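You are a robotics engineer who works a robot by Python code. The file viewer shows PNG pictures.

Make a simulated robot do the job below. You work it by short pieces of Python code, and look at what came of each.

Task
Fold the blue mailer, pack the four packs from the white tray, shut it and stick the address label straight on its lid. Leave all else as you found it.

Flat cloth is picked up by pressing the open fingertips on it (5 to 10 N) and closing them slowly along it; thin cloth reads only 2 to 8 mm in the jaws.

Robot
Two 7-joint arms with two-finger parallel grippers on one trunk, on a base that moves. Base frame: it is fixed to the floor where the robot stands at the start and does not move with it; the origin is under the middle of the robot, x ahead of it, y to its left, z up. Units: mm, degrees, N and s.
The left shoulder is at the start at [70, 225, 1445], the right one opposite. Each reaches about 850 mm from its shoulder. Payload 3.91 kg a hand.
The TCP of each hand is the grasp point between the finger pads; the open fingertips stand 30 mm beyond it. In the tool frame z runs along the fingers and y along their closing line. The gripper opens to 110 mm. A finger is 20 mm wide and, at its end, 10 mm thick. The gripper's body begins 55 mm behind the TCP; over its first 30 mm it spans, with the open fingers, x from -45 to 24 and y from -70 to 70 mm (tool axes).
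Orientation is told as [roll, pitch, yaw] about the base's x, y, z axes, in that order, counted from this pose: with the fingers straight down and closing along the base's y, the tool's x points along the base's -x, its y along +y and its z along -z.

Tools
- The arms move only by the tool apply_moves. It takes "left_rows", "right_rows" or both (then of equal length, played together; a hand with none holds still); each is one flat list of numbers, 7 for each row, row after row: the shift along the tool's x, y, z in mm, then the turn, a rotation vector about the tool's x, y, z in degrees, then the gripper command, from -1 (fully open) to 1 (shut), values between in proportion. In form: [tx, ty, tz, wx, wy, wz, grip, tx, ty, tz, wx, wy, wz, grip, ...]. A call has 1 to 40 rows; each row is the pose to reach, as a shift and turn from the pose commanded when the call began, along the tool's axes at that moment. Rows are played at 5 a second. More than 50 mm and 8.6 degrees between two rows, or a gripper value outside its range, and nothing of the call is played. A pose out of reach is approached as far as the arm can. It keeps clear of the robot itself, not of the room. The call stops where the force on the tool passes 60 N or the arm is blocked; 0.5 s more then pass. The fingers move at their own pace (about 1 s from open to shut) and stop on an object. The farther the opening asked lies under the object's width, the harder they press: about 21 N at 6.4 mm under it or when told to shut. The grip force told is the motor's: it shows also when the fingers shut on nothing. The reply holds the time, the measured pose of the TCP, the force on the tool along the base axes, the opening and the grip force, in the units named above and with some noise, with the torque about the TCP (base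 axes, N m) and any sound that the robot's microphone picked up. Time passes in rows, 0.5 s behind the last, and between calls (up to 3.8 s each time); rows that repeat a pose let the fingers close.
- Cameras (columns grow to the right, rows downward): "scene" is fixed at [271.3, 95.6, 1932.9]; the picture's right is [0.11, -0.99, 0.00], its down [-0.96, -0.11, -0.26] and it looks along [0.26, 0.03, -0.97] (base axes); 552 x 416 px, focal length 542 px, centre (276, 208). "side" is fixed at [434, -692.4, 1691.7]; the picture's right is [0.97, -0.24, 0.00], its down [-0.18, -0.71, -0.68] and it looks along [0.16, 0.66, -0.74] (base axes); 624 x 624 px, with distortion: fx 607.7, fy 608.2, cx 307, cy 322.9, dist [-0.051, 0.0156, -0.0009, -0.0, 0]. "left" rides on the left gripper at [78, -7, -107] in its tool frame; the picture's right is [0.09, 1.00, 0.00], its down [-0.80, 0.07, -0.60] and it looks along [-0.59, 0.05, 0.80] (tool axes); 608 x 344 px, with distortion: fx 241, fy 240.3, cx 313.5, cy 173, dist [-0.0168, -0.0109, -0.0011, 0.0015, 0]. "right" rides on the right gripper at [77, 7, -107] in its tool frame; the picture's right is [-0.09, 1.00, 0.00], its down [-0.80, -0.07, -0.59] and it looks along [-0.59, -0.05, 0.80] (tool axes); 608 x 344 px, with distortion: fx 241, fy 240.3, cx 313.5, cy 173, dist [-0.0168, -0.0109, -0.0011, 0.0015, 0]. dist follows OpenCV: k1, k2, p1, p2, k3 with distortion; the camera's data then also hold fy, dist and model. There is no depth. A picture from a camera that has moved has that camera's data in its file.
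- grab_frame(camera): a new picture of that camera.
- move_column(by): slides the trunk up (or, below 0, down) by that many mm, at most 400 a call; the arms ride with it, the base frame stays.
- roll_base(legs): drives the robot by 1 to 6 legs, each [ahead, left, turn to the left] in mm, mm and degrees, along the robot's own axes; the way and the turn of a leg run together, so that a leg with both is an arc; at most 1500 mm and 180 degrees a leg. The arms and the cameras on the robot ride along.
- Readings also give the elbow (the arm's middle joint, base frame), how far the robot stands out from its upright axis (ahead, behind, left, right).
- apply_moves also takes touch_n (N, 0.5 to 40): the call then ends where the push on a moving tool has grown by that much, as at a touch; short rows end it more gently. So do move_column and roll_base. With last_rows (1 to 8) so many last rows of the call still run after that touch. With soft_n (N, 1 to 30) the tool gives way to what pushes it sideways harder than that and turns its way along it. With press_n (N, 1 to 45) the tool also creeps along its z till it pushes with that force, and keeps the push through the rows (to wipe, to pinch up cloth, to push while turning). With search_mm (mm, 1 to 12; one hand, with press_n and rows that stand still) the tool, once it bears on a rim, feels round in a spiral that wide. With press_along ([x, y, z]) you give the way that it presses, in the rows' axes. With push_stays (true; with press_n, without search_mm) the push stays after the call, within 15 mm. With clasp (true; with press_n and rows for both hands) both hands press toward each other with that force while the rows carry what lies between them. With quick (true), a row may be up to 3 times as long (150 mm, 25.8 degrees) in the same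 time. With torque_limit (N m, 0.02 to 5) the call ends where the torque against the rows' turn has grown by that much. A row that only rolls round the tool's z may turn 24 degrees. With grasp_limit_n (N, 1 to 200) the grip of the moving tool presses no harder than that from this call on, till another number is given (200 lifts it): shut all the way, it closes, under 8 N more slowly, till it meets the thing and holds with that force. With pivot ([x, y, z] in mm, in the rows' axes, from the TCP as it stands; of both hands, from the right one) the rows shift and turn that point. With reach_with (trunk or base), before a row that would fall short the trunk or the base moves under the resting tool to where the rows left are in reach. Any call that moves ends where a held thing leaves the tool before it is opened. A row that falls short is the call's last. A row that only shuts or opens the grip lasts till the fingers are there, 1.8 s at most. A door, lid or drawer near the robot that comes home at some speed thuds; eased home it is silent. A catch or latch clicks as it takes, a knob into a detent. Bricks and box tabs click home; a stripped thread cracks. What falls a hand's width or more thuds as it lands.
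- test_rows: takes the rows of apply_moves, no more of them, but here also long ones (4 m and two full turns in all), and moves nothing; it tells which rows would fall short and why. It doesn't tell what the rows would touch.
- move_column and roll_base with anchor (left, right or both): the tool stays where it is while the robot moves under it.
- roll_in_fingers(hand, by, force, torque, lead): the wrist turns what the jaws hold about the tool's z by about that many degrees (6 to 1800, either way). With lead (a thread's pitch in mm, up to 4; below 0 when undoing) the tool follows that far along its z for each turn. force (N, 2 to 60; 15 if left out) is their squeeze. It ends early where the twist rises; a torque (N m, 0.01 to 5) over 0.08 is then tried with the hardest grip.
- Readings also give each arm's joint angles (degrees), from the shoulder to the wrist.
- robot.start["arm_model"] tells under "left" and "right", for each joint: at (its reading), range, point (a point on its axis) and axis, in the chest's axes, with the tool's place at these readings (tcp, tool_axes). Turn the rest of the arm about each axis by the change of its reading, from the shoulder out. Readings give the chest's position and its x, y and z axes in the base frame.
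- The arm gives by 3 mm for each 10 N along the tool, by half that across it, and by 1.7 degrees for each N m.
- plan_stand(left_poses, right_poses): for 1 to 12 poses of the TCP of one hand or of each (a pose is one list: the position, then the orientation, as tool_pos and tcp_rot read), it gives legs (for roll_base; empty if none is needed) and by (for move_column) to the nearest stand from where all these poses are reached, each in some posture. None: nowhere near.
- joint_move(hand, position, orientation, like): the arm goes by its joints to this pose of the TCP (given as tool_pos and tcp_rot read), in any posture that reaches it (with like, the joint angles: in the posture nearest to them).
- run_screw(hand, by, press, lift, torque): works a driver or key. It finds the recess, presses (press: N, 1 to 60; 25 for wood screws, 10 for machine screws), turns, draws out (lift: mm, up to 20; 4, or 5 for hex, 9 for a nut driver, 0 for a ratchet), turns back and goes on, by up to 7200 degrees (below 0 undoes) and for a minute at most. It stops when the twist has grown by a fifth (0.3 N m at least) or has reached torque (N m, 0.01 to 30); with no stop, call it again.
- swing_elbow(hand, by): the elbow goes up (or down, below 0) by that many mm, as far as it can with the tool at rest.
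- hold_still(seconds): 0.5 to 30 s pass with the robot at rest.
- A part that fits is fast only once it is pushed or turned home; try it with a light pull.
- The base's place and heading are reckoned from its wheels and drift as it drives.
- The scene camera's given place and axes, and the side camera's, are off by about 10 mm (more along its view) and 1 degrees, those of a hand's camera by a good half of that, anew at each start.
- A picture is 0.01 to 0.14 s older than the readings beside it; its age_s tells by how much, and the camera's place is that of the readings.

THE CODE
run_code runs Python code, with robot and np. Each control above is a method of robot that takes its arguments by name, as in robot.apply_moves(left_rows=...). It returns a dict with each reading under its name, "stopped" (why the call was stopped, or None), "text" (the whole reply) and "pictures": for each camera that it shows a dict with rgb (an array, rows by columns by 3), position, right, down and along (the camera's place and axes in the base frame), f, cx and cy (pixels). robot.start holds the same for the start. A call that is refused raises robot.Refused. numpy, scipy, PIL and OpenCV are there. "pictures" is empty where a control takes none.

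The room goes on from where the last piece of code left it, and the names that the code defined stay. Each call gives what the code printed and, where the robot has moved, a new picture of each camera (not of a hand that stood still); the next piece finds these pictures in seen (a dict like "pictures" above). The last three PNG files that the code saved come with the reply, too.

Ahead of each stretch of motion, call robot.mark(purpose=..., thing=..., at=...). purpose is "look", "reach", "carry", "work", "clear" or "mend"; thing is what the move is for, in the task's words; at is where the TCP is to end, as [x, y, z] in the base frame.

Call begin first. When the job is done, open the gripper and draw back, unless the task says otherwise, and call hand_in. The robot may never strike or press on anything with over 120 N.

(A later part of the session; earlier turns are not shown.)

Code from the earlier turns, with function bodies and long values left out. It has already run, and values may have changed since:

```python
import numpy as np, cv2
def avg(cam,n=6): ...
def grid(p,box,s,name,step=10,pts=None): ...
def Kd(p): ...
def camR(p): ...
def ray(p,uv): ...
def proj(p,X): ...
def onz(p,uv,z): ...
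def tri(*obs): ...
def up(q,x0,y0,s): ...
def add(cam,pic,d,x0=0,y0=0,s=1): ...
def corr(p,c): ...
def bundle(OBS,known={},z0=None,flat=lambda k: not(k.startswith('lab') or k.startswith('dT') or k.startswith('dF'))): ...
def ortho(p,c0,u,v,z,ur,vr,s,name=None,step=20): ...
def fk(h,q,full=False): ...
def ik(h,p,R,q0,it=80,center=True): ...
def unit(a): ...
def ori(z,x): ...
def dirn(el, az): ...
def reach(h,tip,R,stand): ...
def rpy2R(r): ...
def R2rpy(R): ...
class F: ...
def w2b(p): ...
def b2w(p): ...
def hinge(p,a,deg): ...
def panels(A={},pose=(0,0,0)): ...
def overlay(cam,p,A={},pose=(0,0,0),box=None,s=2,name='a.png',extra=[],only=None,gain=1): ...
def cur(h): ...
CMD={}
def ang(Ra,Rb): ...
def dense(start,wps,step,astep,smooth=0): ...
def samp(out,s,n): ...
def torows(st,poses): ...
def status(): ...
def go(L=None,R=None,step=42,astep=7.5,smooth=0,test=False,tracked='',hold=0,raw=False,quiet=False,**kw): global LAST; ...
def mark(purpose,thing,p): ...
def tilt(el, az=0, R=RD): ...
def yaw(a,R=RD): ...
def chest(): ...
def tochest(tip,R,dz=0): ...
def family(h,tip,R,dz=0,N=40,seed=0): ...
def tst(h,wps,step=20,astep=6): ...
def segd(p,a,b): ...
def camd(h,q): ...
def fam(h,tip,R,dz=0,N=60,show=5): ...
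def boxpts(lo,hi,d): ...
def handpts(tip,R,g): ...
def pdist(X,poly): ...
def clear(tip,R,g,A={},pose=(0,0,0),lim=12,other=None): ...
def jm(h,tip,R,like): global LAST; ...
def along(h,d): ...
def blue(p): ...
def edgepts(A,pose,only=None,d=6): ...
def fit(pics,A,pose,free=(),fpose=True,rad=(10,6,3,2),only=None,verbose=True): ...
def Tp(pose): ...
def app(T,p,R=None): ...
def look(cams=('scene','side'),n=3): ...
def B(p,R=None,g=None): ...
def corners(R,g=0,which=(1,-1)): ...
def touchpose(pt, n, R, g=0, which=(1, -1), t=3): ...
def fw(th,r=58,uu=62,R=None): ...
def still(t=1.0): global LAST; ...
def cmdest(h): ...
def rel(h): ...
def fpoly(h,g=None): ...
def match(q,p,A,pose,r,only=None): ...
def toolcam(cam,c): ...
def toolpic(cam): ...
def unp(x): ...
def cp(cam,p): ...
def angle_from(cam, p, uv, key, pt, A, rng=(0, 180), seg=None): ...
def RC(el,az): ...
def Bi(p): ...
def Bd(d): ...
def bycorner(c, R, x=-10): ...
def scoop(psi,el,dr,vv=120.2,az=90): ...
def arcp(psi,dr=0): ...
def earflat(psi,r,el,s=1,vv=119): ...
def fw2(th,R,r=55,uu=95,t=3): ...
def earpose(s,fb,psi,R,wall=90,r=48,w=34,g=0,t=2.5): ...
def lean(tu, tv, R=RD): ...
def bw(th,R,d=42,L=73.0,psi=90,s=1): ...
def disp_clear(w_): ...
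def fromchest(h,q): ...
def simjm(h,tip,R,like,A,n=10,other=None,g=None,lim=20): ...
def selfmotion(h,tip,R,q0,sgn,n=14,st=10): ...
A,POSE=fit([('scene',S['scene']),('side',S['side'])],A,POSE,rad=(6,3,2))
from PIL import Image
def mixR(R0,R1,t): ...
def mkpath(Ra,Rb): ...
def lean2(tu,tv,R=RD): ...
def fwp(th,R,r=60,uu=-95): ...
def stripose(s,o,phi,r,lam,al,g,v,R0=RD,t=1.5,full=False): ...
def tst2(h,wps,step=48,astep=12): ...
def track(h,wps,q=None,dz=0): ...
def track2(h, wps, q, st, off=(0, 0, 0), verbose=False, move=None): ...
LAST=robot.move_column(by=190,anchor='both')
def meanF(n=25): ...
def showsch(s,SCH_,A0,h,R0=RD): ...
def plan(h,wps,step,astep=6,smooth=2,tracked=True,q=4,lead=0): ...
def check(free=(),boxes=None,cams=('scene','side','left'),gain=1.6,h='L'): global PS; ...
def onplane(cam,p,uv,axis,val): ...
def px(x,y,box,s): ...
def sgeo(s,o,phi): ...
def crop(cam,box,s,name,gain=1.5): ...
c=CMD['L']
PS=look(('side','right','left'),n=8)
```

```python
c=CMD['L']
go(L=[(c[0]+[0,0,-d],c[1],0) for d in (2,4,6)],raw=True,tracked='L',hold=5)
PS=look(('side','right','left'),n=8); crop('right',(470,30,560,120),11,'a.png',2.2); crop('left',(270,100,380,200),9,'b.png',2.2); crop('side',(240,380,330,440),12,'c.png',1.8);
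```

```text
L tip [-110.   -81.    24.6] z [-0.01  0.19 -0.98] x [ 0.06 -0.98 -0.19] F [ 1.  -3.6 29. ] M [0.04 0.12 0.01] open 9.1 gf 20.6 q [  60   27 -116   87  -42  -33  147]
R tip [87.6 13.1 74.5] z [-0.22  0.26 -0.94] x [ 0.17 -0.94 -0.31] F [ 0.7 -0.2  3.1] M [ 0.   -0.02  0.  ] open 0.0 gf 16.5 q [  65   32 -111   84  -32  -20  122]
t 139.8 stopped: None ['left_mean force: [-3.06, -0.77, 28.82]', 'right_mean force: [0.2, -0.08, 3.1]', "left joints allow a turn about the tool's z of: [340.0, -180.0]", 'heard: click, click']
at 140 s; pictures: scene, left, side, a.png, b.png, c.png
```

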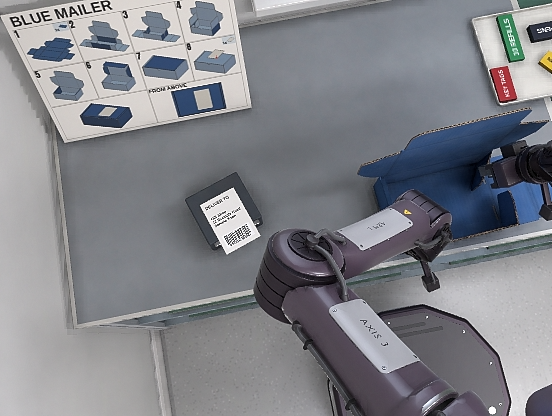

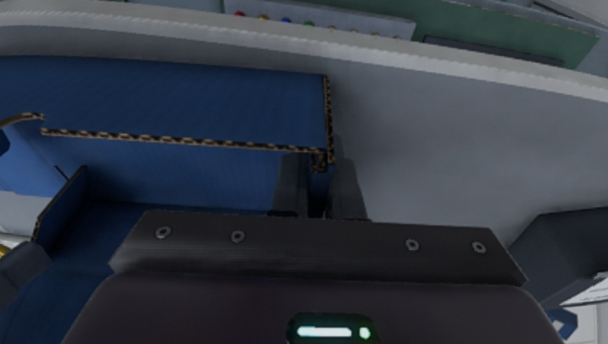

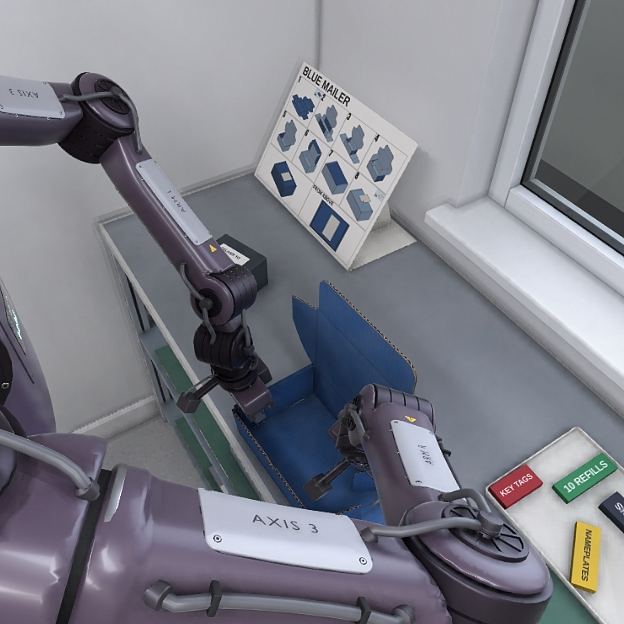

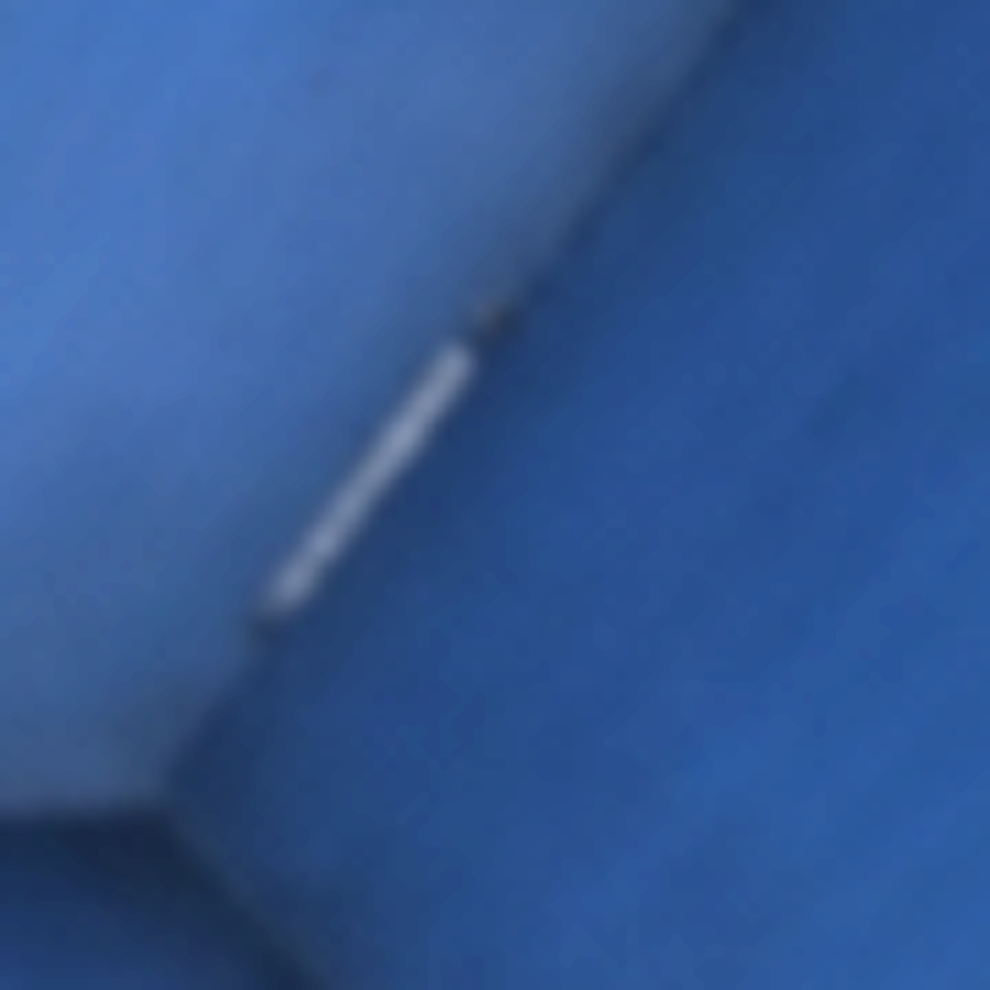

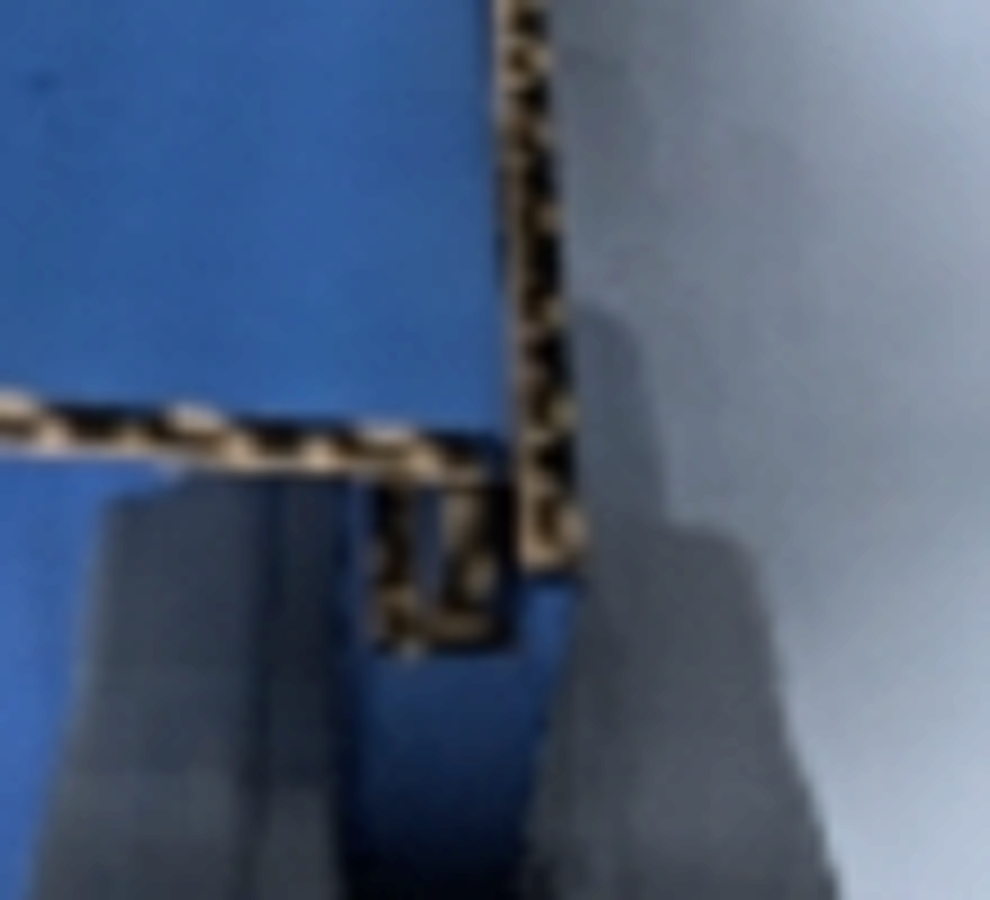

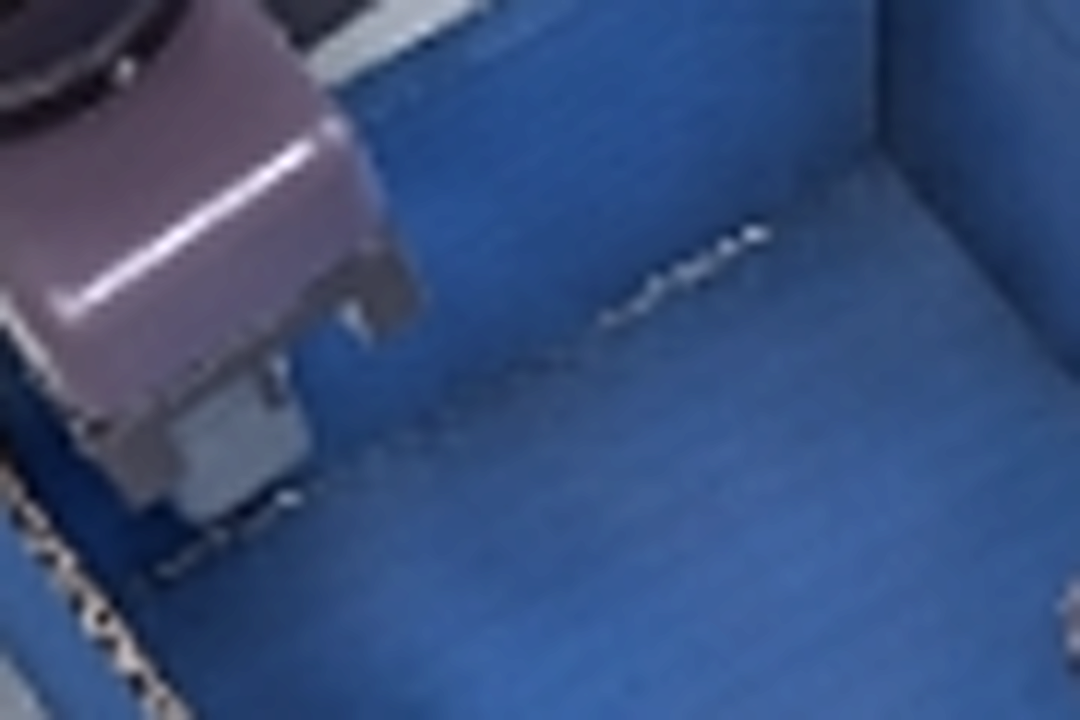

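```python
c=CMD['L']; r=CMD['R']
pr=[(r[0]+d,r[1],0) for d in ([0,2,2],[0,3,6],[1,0,14],[4,-10,28])]
pl=[(c[0]+[0,0,d],c[1],0) for d in (3,6,8,8)]
mark('clear','right back ear of the blue mailer',pr[-1][0])
go(L=pl,R=pr,raw=True,tracked='LR')
A.update(b=85,ebR=92)
A2,P2=check(('b','f'),cams=('scene','right','side'),boxes={'right':((100,0,608,240),2.4)},h='R')
```

```text
L tip [-110.1  -81.    24.6] z [-0.01  0.18 -0.98] x [ 0.06 -0.98 -0.18] F [ 1.7 -0.2  8.2] M [ 0.26  0.09 -0.07] open 9.1 gf 20.9 q [  61   27 -117   87  -42  -33  148]
R tip [ 90.    2.4 101.8] z [-0.22  0.26 -0.94] x [ 0.17 -0.94 -0.3 ] F [ 0.7 -0.7 -0.5] M [ 0.01 -0.02 -0.02] open 0.0 gf 16.2 q [  69   35 -111   92  -35  -22  125]
t 141.8 stopped: None ["left joints allow a turn about the tool's z of: [340.0, -180.0]", "right joints allow a turn about the tool's z of: [170.0, -320.0]"]
pose [  2.35 -33.2    3.38] {'b': 88.7, 'f': 87.5} n [358, 351] med 0.55
at 142 s; pictures: scene, right, side, a.png, b.png, c.png
```

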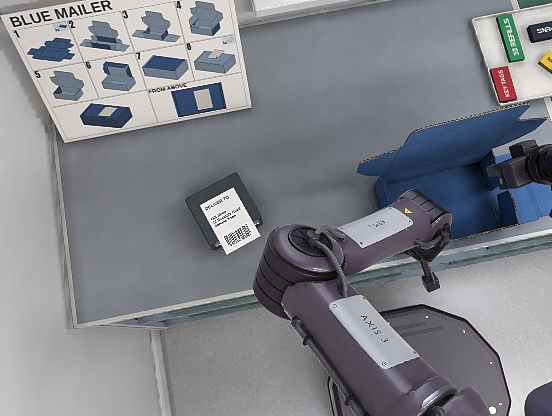

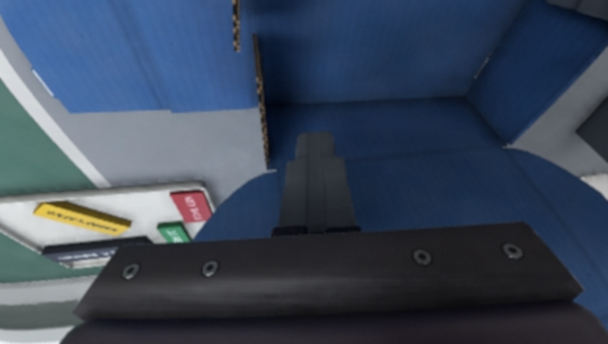

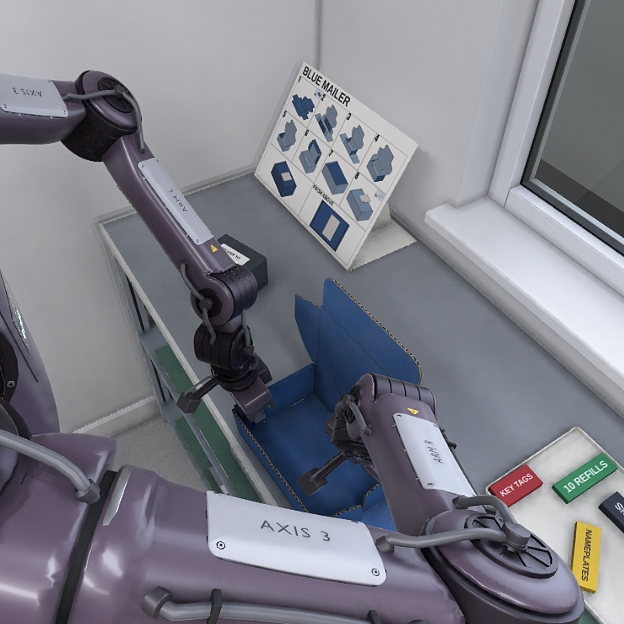

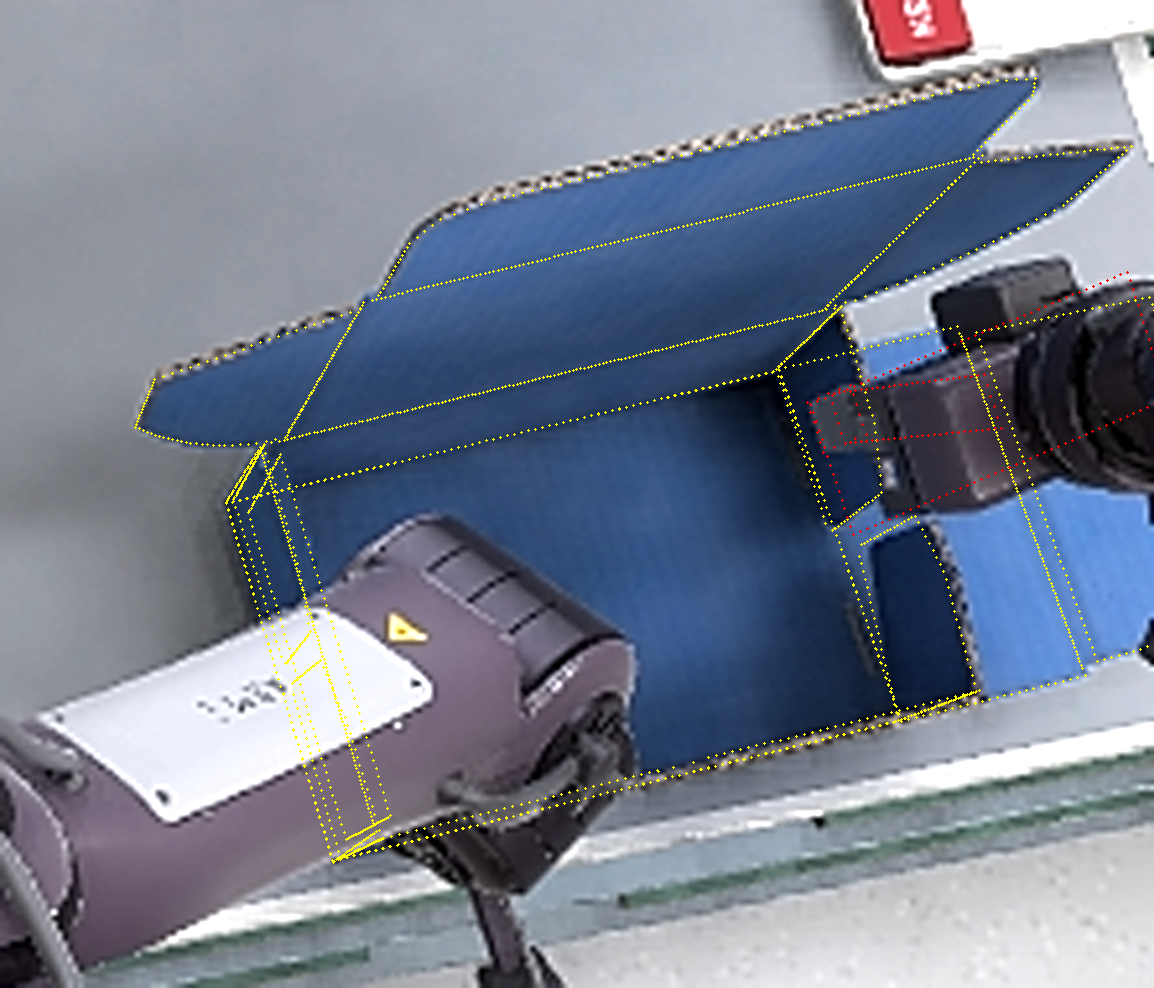

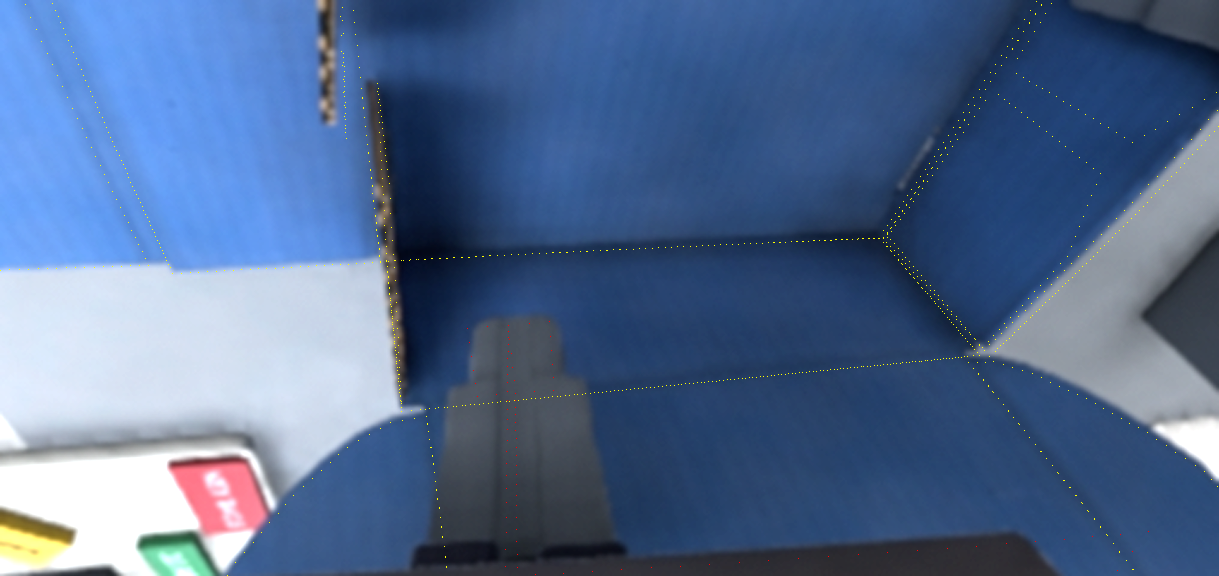

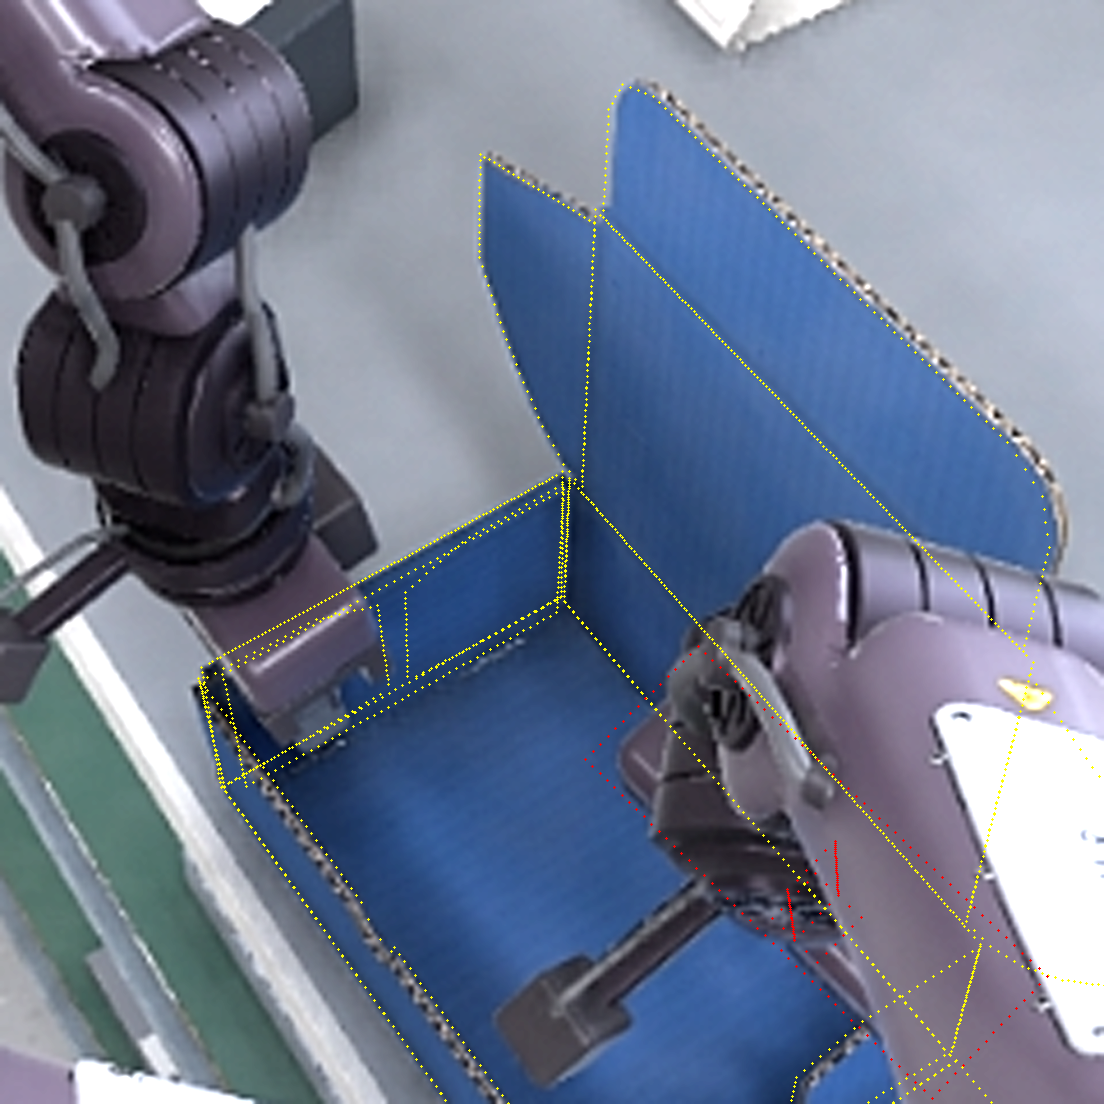

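```python
POSE0=np.array([2.6,-33.8,3.35]); A.update(b=88.7,f=86,ebR=91,efR=83,oL=90,rL=90,iL=90)
Pg=cur('L')[0].copy(); Pg[2]=0
def Tmove(c,deg,sh=(0,0,0)):
    T=hinge(c,(0,0,1),deg); T[:3,3]+=sh; return T
def poseof(T): return np.array([T[0,3],T[1,3],np.degrees(np.arctan2(T[1,0],T[0,0]))])
Tm=Tmove(Pg,-13); POSE=poseof(Tm@Tp(POSE0)); print(POSE)
G=62
SR=[(0,0,42,12,45,G,-53),(12,0,39,16,45,G,-53),(25,0,35,22,44,G,-53),(38,0,35,29,41,G,-52),(50,1,41,38,35,G,-51),(62,2,49,44,27,G,-49),(74,2,53,42,20,G,-47),(86,4,54,39,16,G,-46),(90,16,54,37,14,G,-45),
    (90,30,53,37,13,G,-45),(90,44,52,37,12,G,-45),(90,58,51,36,11,G,-45),(90,72,50,31,10,G,-45),(90,86,49,27,10,G,-45),
    (90,98,49,21,10,58,-45),(90,110,49,16,10,54,-45),(90,123,49,11,10,50,-45),(90,137,49,7,10,42,-45),(90,150,49,4,10,33,-45),(90,163,49,2,10,24,-45),(90,172,49,1,10,17,-45),(90,180,49,0,10,9,-45)]
FR=showsch(1,SR,A,'R')
e0=Bi(FR[0][0]); R0_=FR[0][1]; r=CMD['R']
pr=[(r[0]+[45,-55,5],mixR(r[1],R0_,.2),15),B((235,-125,60),mixR(r[1],R0_,.65),45),B(e0+[0,-52,22],R0_,G),B(e0+[0,-38,-2],R0_,G),B(e0+[0,-8,-8],R0_,G)]
print(tst2('R',pr+FR))
c=CMD['L']; pl=[(*app(Tmove(Pg,a),c[0]+[0,0,1.5],c[1]),0) for a in (-13,)]
print(tst2('L',pl))
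```

```text
[ 10.33 -60.36  -9.65]
(0, 0, 42, 12, 45, 62, -53) [284. -53. -42.] Bgap 99 hB -1 rc 38 {'hands': 277.0} 621
(12, 0, 39, 16, 45, 62, -53) [284. -53. -17.] Bgap 99 hB -1 rc 44 {'hands': 280.0} 624
(25, 0, 35, 22, 44, 62, -53) [277. -53.  10.] Bgap 99 hB -1 rc 50 {'hands': 276.0} 623
(38, 0, 35, 29, 41, 62, -52) [263. -52.  37.] Bgap 99 hB -1 rc 65 {'hands': 268.0} 613
(50, 1, 41, 38, 35, 62, -51) [240. -51.  67.] Bgap 99 hB -1 rc 87 {'hands': 243.0} 593
(62, 2, 49, 44, 27, 62, -49) [215. -49.  92.] Bgap 99 hB -1 rc 46 {'hands': 220.0} 573
(74, 2, 53, 42, 20, 62, -47) [191. -47. 108.] Bgap 99 hB -1 rc 52 {'hands': 196.0} 551
(86, 4, 54, 39, 16, 62, -46) [161. -46. 117.] Bgap 99 hB -1 rc 55 {'hands': 165.0} 521
(90, 16, 54, 37, 14, 62, -45) [139. -45. 118.] Bgap 99 hB -1 rc 57 {'hands': 142.0} 498
(90, 30, 53, 37, 13, 62, -45) [124. -45. 112.] Bgap 99 hB -1 rc 57 {'hands': 128.0} 483
(90, 44, 52, 37, 12, 62, -45) [112. -45. 103.] Bgap 19.3 hB 78 rc 57 {'hands': 116.0} 470
(90, 58, 51, 36, 11, 62, -45) [103. -45.  92.] Bgap 4.8 hB 73 rc 46 {'fm-efR': 5.2, 'hands': 107.0} 459
(90, 72, 50, 31, 10, 62, -45) [ 99. -45.  83.] Bgap 2.5 hB 66 rc 46 {'fm-efR': 2.5, 'hands': 102.0} 453
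(90, 86, 49, 27, 10, 62, -45) [ 97. -45.  73.] Bgap 2.0 hB 57 rc 45 {'fm-efR': 2.0, 'hands': 100.0} 449
(90, 98, 49, 21, 10, 58, -45) [ 96. -45.  66.] Bgap 0.4 hB 54 rc 45 {'fm-efR': 0.0, 'hands': 96.0} 448
(90, 110, 49, 16, 10, 54, -45) [ 96. -45.  59.] Bgap -0.3 hB 50 rc 46 {'fm-efR': 0.0, 'hands': 88.0} 449
(90, 123, 49, 11, 10, 50, -45) [ 98. -45.  52.] Bgap 0.7 hB 45 rc 47 {'fm-efR': 0.0, 'hands': 82.0} 441
(90, 137, 49, 7, 10, 42, -45) [101. -45.  44.] Bgap -0.3 hB 40 rc 47 {'fm-efR': 0.0, 'hands': 79.0} 436
(90, 150, 49, 4, 10, 33, -45) [105. -45.  38.] Bgap -1.1 hB 36 rc 48 {'fm-efR': 0.0, 'hands': 78.0} 433
(90, 163, 49, 2, 10, 24, -45) [110. -45.  34.] Bgap -0.4 hB 31 rc 49 {'fm-efR': 0.0, 'hands': 80.0} 434
(90, 172, 49, 1, 10, 17, -45) [114. -45.  31.] Bgap 0.0 hB 29 rc 50 {'fm-efR': 0.0, 'hands': 82.0} 436
(90, 180, 49, 0, 10, 9, -45) [116. -45.  30.] Bgap -1.0 hB 79 rc 47 {'fp-efR': 8.3, 'fm-efR': 0.0, 'hands': 82.0} 437
every row is in reach
every row is in reach
at 142 s; pictures: scene, side
```

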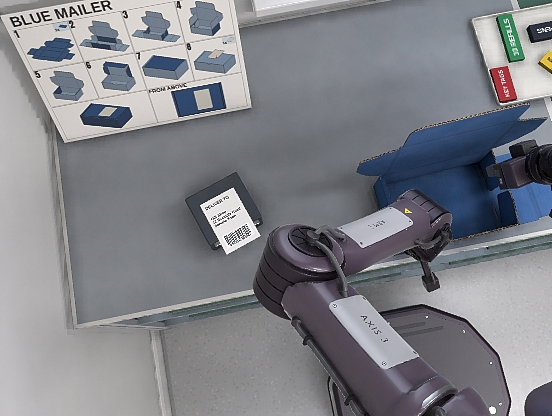

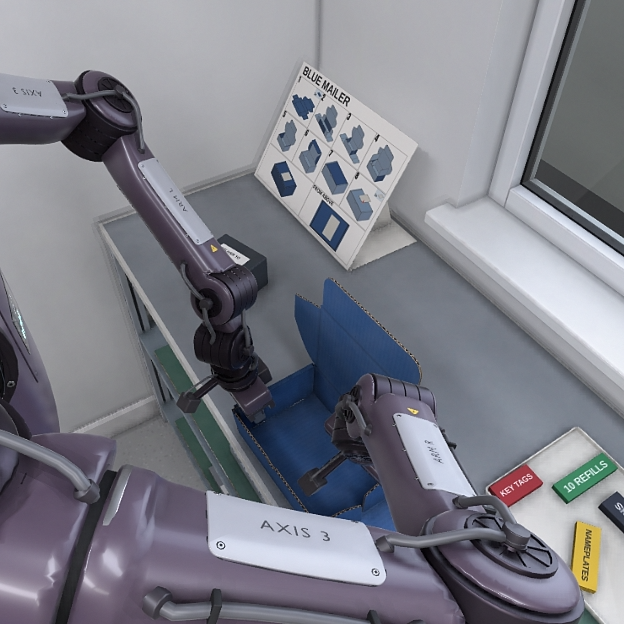

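```python
SR[4]=(50,1,39,42,35,G,-51); SR[3]=(38,0,33,31,41,G,-52)
pR=plan('R',pr,34,astep=7,smooth=6,q=0.1); n=len(pR); print(n)
def ss(t): t=np.clip(t,0,1); return t*t*(3-2*t)
angs=[-13*ss((i)/(n-4)) for i in range(n)]; dzs=[1.5]*(n-3)+[-1,-3.5,-5.5]
pL=[(*app(Tmove(Pg,a),c[0]+[0,0,dz],c[1]),0) for a,dz in zip(angs,dzs)]
for a,p,l in zip(angs,pR,pL): print(round(a,1),np.round(p[0]),round(p[2]),clear(*p,A,poseof(Tmove(Pg,a)@Tp(POSE0)),lim=25,other=l))
go(L=pL,R=pR,raw=True,tracked='LR',test=True);
```

```text
13
-0.0 [107. -17. 108.] 7 {'hands': 105.0}
-0.4 [127. -42. 110.] 14 {'hands': 122.0}
-1.6 [143. -70. 104.] 19 {'hands': 134.0}
-3.4 [157. -98.  96.] 24 {'fp-efR': 22.1, 'hands': 147.0}
-5.4 [ 171. -126.   88.] 28 {'hands': 162.0}
-7.6 [ 186. -154.   80.] 33 {'hands': 181.0}
-9.6 [ 200. -182.   72.] 38 {'hands': 202.0}
-11.4 [ 214. -210.   64.] 43 {'hands': 225.0}
-12.6 [ 232. -221.   43.] 49 {'hands': 246.0}
-13.0 [ 250. -217.   16.] 54 {'hands': 261.0}
-13.0 [ 267. -213.  -12.] 60 {'fp-iR': 22.6, 'hands': 276.0}
-13.0 [ 275. -199.  -40.] 62 {'fp-iR': 22.7, 'hands': 281.0}
-13.0 [ 280. -168.  -50.] 62 {'fp-iR': 6.5, 'fp-table': 19.1, 'hands': 277.0}
rows 13 every row is in reach
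at 142 s; pictures: scene, side
```

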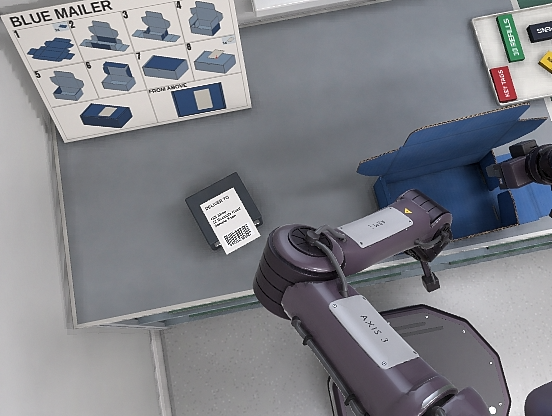

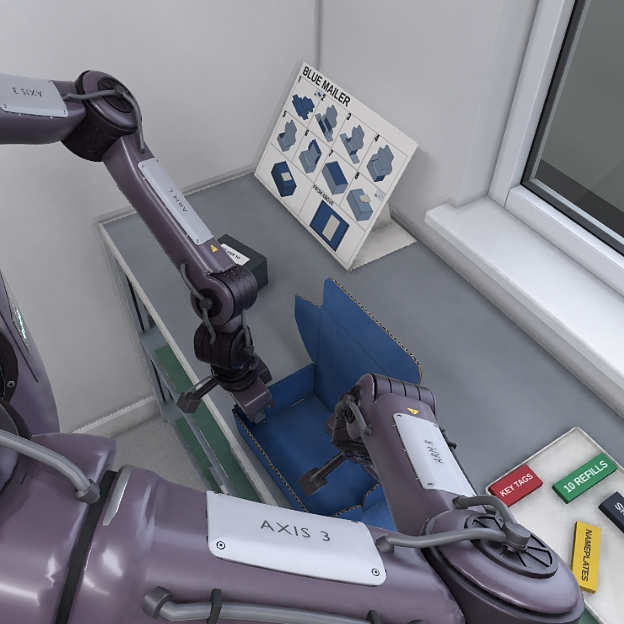

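```python
mark('reach','right side wall of the blue mailer',pR[-1][0])
go(L=pL,R=pR,raw=True,tracked='LR')
A2,P2=check((),cams=('scene','left','side'),boxes={'scene':((330,110,552,320),5),'left':((0,0,400,240),3)},h='R')
```

```text
L tip [-111.7  -82.7   23.4] z [ 0.03  0.18 -0.98] x [-0.16 -0.97 -0.18] F [-2.1 -4.6 24.5] M [ 0.13 -0.01  0.09] open 9.1 gf 21.2 q [  64   27 -121   87  -38  -29  135]
R tip [ 287.2 -176.3  -48.4] z [ 0.1  0.7 -0.7] x [-0.36 -0.63 -0.69] F [-0.6  0.7 -0.2] M [0.   0.01 0.  ] open 61.7 gf 0.0 q [  17   42 -114   73   54  -38  100]
t 145.8 stopped: None ["left joints allow a turn about the tool's z of: [320.0, -190.0]", "right joints allow a turn about the tool's z of: [160.0, -290.0]"]
pose [  8.28 -56.28  -9.97] {} n [338, 391] med 1.15
at 146 s; pictures: scene, right, left, side, a.png, b.png, c.png
```

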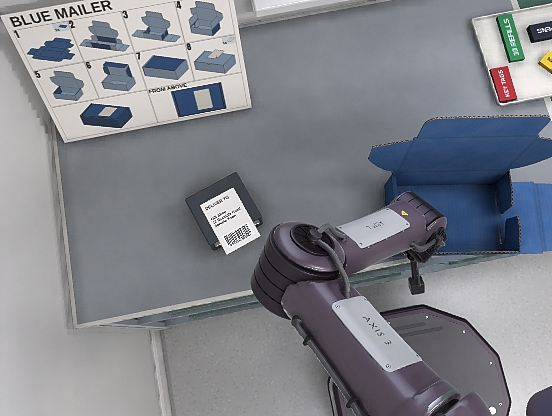

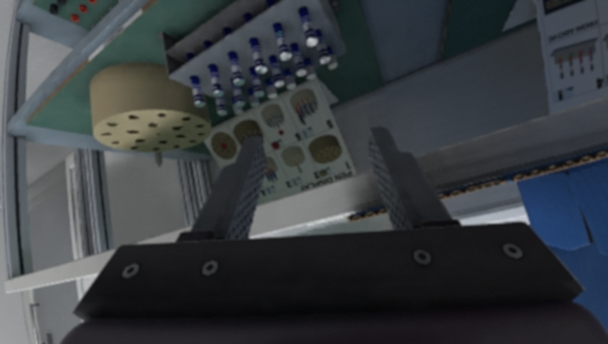

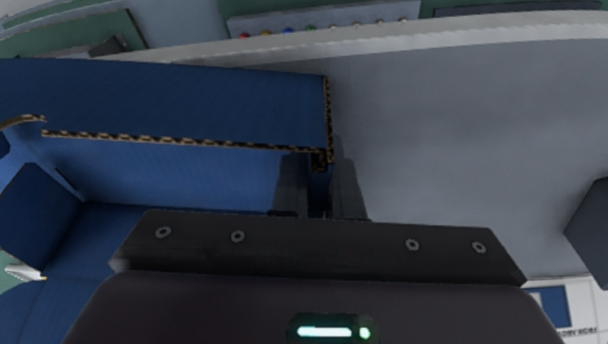

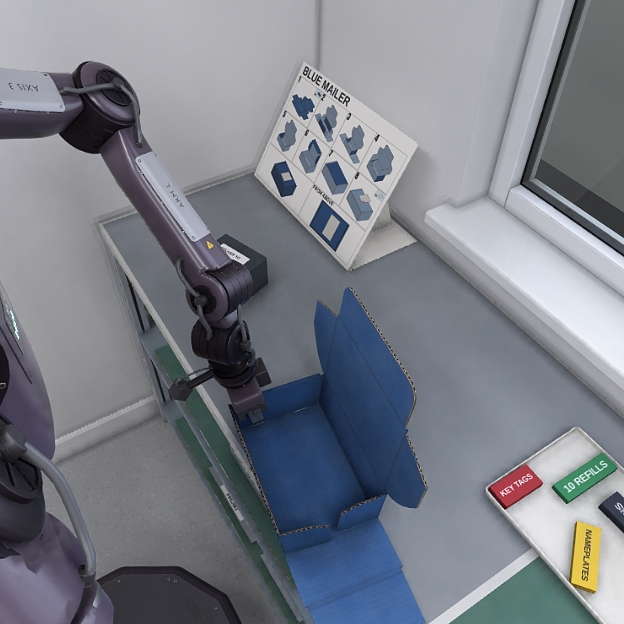

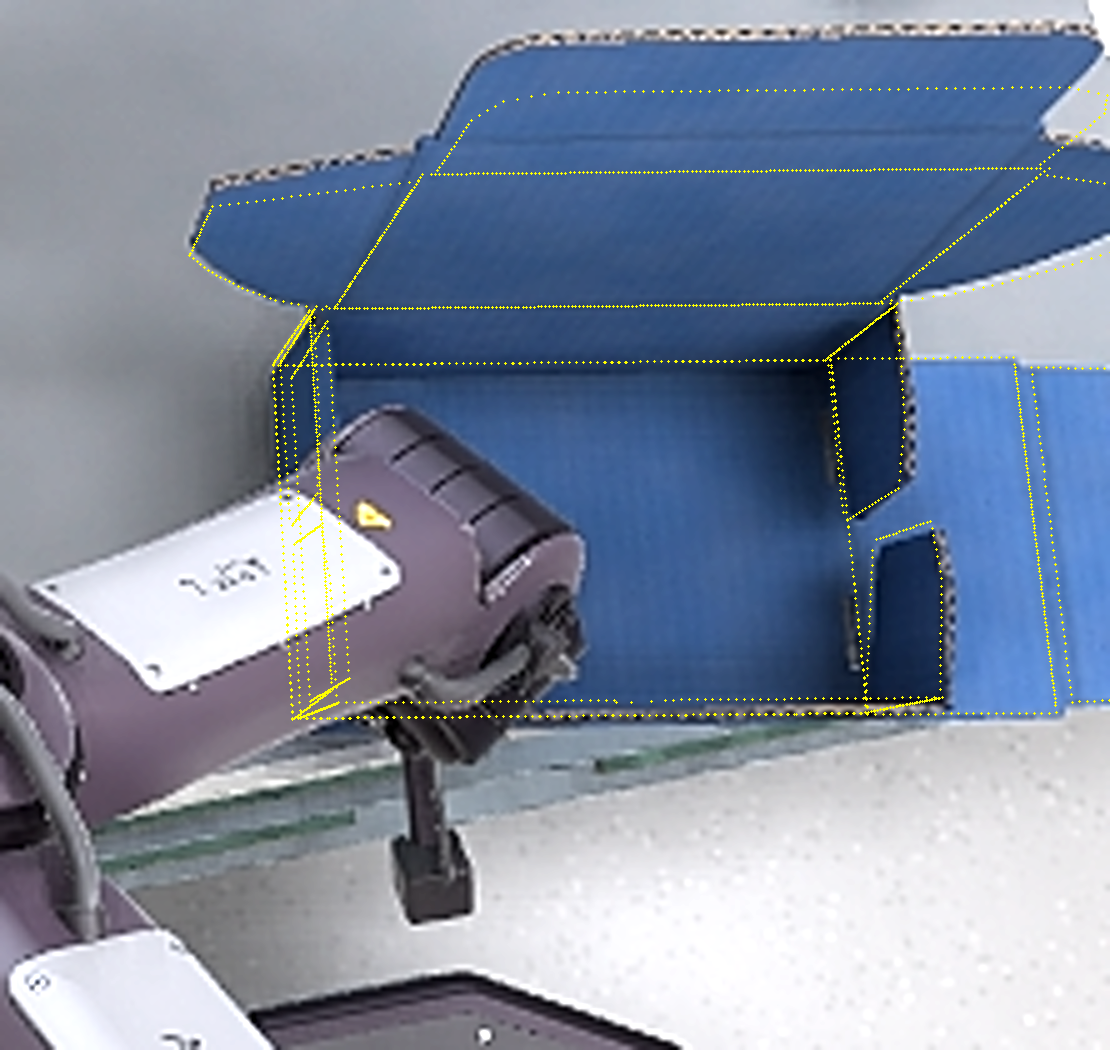

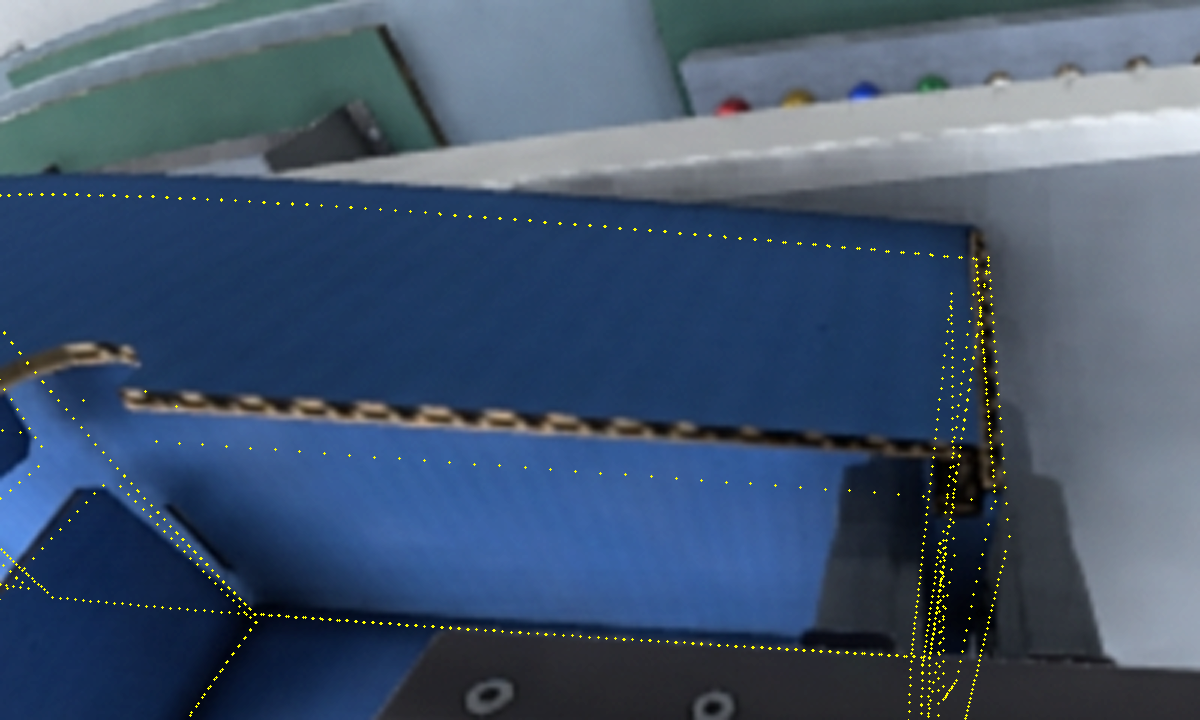

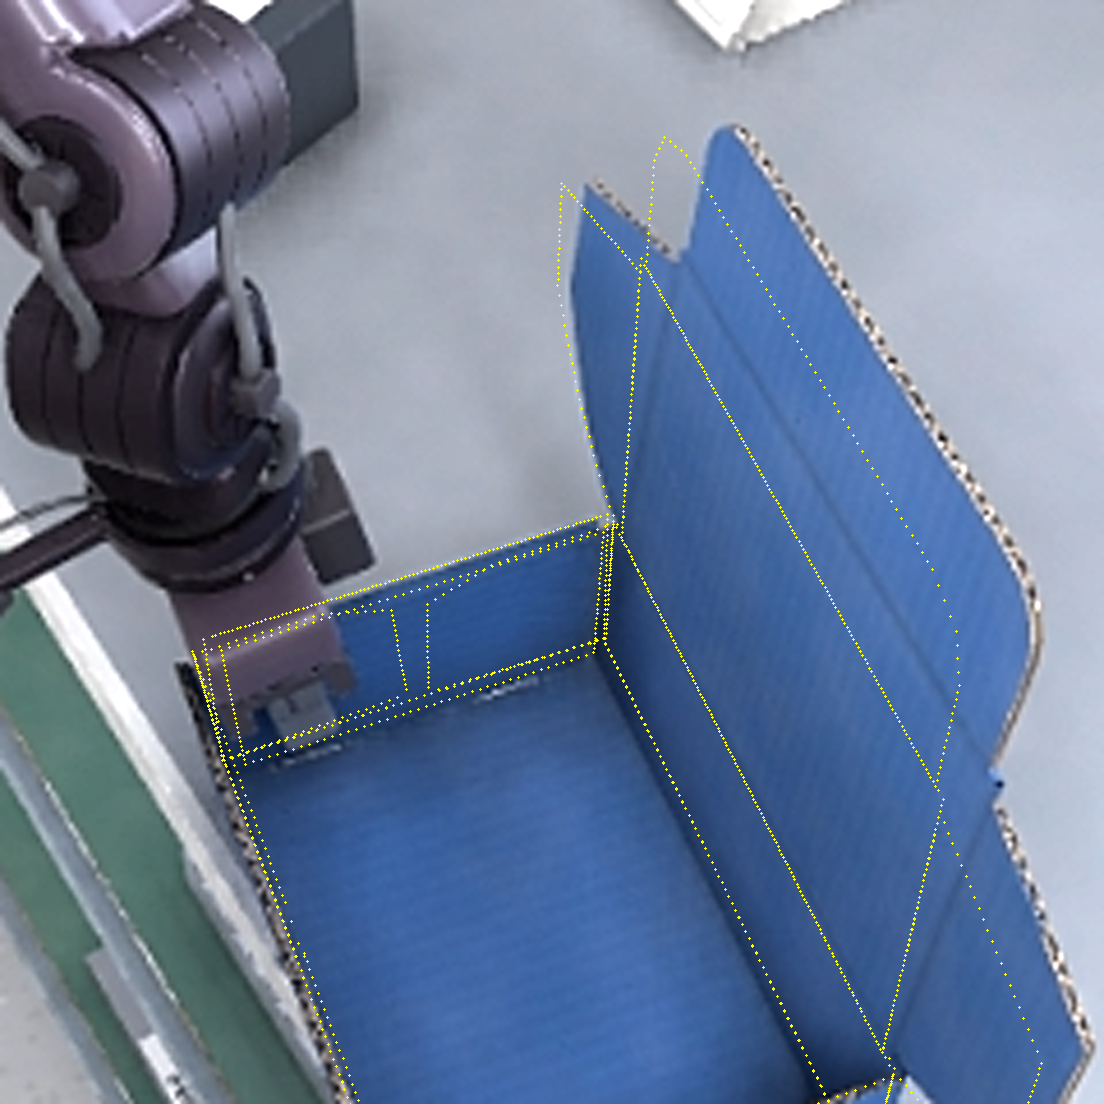

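```python
A.update(b=85,l=-4)
A2,P2=fit([(c,PS[c]) for c in ('scene','side')],A,POSE,free=('b','l'),rad=(10,8,6,4,3,2))
A2,P2=fit([(c,PS[c]) for c in ('scene','side')],A2,P2,free=('b','l','f','t','dL','dR'),rad=(4,3,2))
A3,P3=fit([(c,PS[c]) for c in ('scene','side','left','right')],A2,P2,free=('b','l','f'),rad=(4,3,2))
overlay('side',PS['side'],A3,P3,box=(190,270,470,624),s=3.2,name='a.png',gain=1.4,extra=fpoly('R'))
overlay('right',PS['right'],A3,P3,box=(250,80,608,300),s=3.2,name='b.png',gain=2,extra=fpoly('R'))
```

```text
pose [  8.68 -57.72  -9.52] {'b': 87.1, 'l': -3.3} n [385, 469] med 0.86
pose [  8.94 -56.07  -9.78] {'b': 87.6, 'l': -4.0, 'f': 84.4, 't': 1.8, 'dL': 3.9, 'dR': 0.2} n [395, 475] med 0.74
pose [  9.56 -56.56  -9.72] {'b': 87.4, 'l': -3.8, 'f': 84.7} n [387, 470, 136, 106] med 0.81
at 146 s; pictures: a.png, b.png
```

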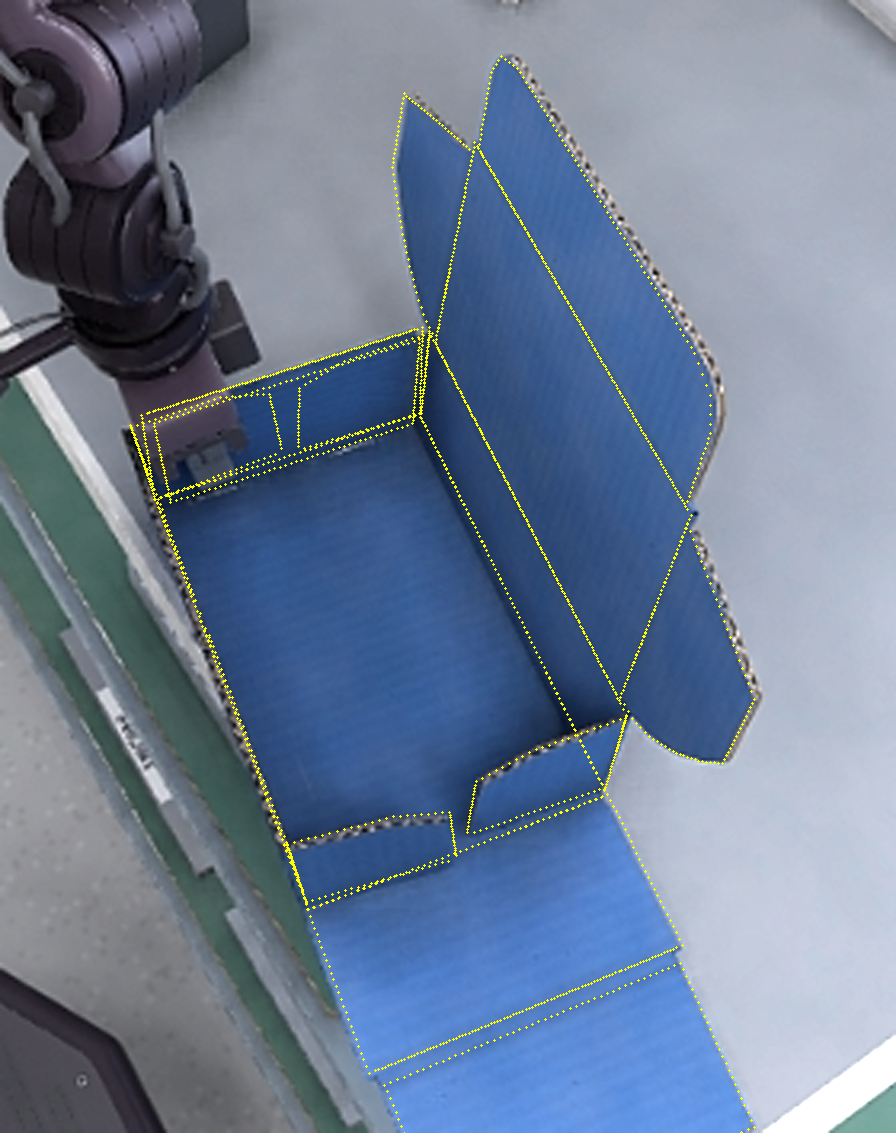

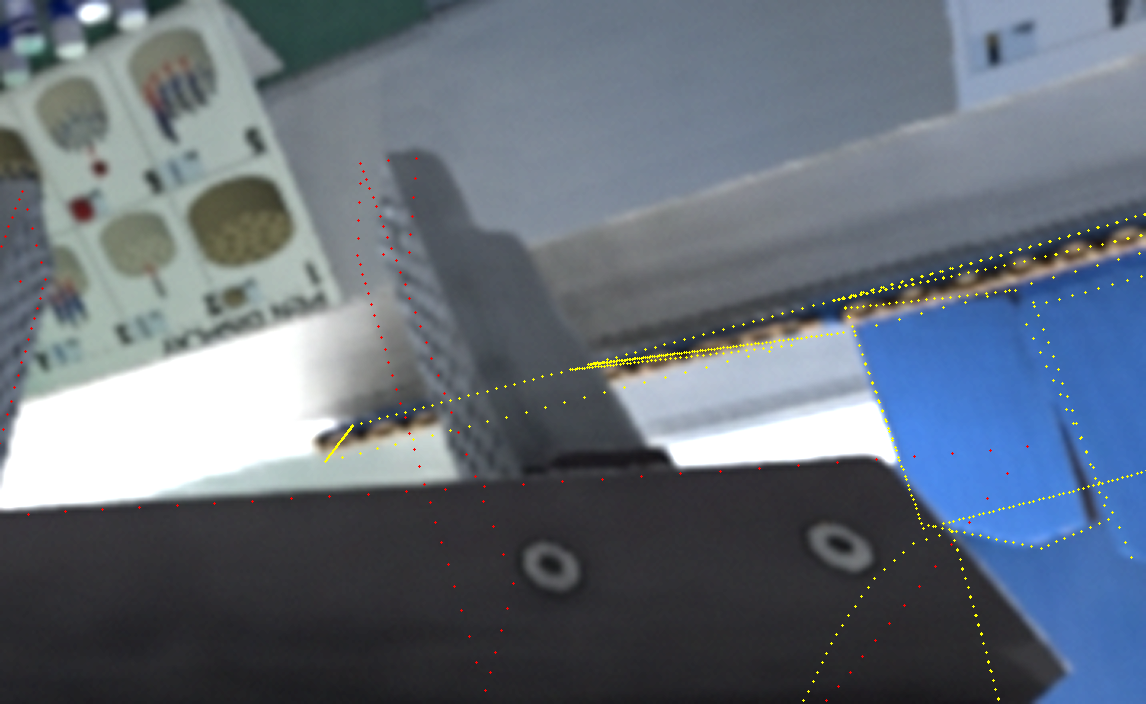

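```python
POSE=np.array([9.6,-58.5,-9.7]); A.update(b=87.4,l=-3.8,f=84.7)
print(Bi(cur('R')[0]))
SR[0]=(0,0,42,12,45,G,-56)
FR=[stripose(1,*k) for k in SR]
pR=plan('R',FR[:9],13,astep=5,smooth=2); print(len(pR),[round(p[2]) for p in pR])
mark('work','right side wall of the blue mailer',pR[-1][0])
go(R=pR,raw=True,tracked='R')
A.update(oR=90,rR=14,iR=2)
A2,P2=check((),cams=('scene','right','side'),boxes={'scene':((330,110,552,320),5),'right':((150,0,550,240),3),'side':((190,270,470,624),3.2)},h='R')
```

```text
[293.49 -69.33 -48.43]
21 [62, 62, 62, 62, 62, 62, 62, 62, 62, 62, 62, 62, 62, 62, 62, 62, 62, 62, 62, 62, 62]
L tip [-109.4  -80.3   23.2] z [ 0.04  0.18 -0.98] x [-0.15 -0.97 -0.18] F [ 2.  -1.6 21.9] M [-0.08 -0.21  0.32] open 9.7 gf 21.2 q [  64   27 -121   88  -37  -29  135]
R tip [ 143.9 -130.8  114.9] z [-0.53  0.32 -0.79] x [-0.3  -0.94 -0.18] F [ 0.8 -0.9 -0.7] M [ 0.   -0.02  0.03] open 61.8 gf 0.1 q [  55   66 -117  113   -1  -13  124]
t 150.3 stopped: None ["right joints allow a turn about the tool's z of: [50.0, -300.0]"]
pose [ 10.57 -49.95  -6.5 ] {} n [423, 432] med 1.01
at 150 s; pictures: scene, right, side, a.png, b.png, c.png
```

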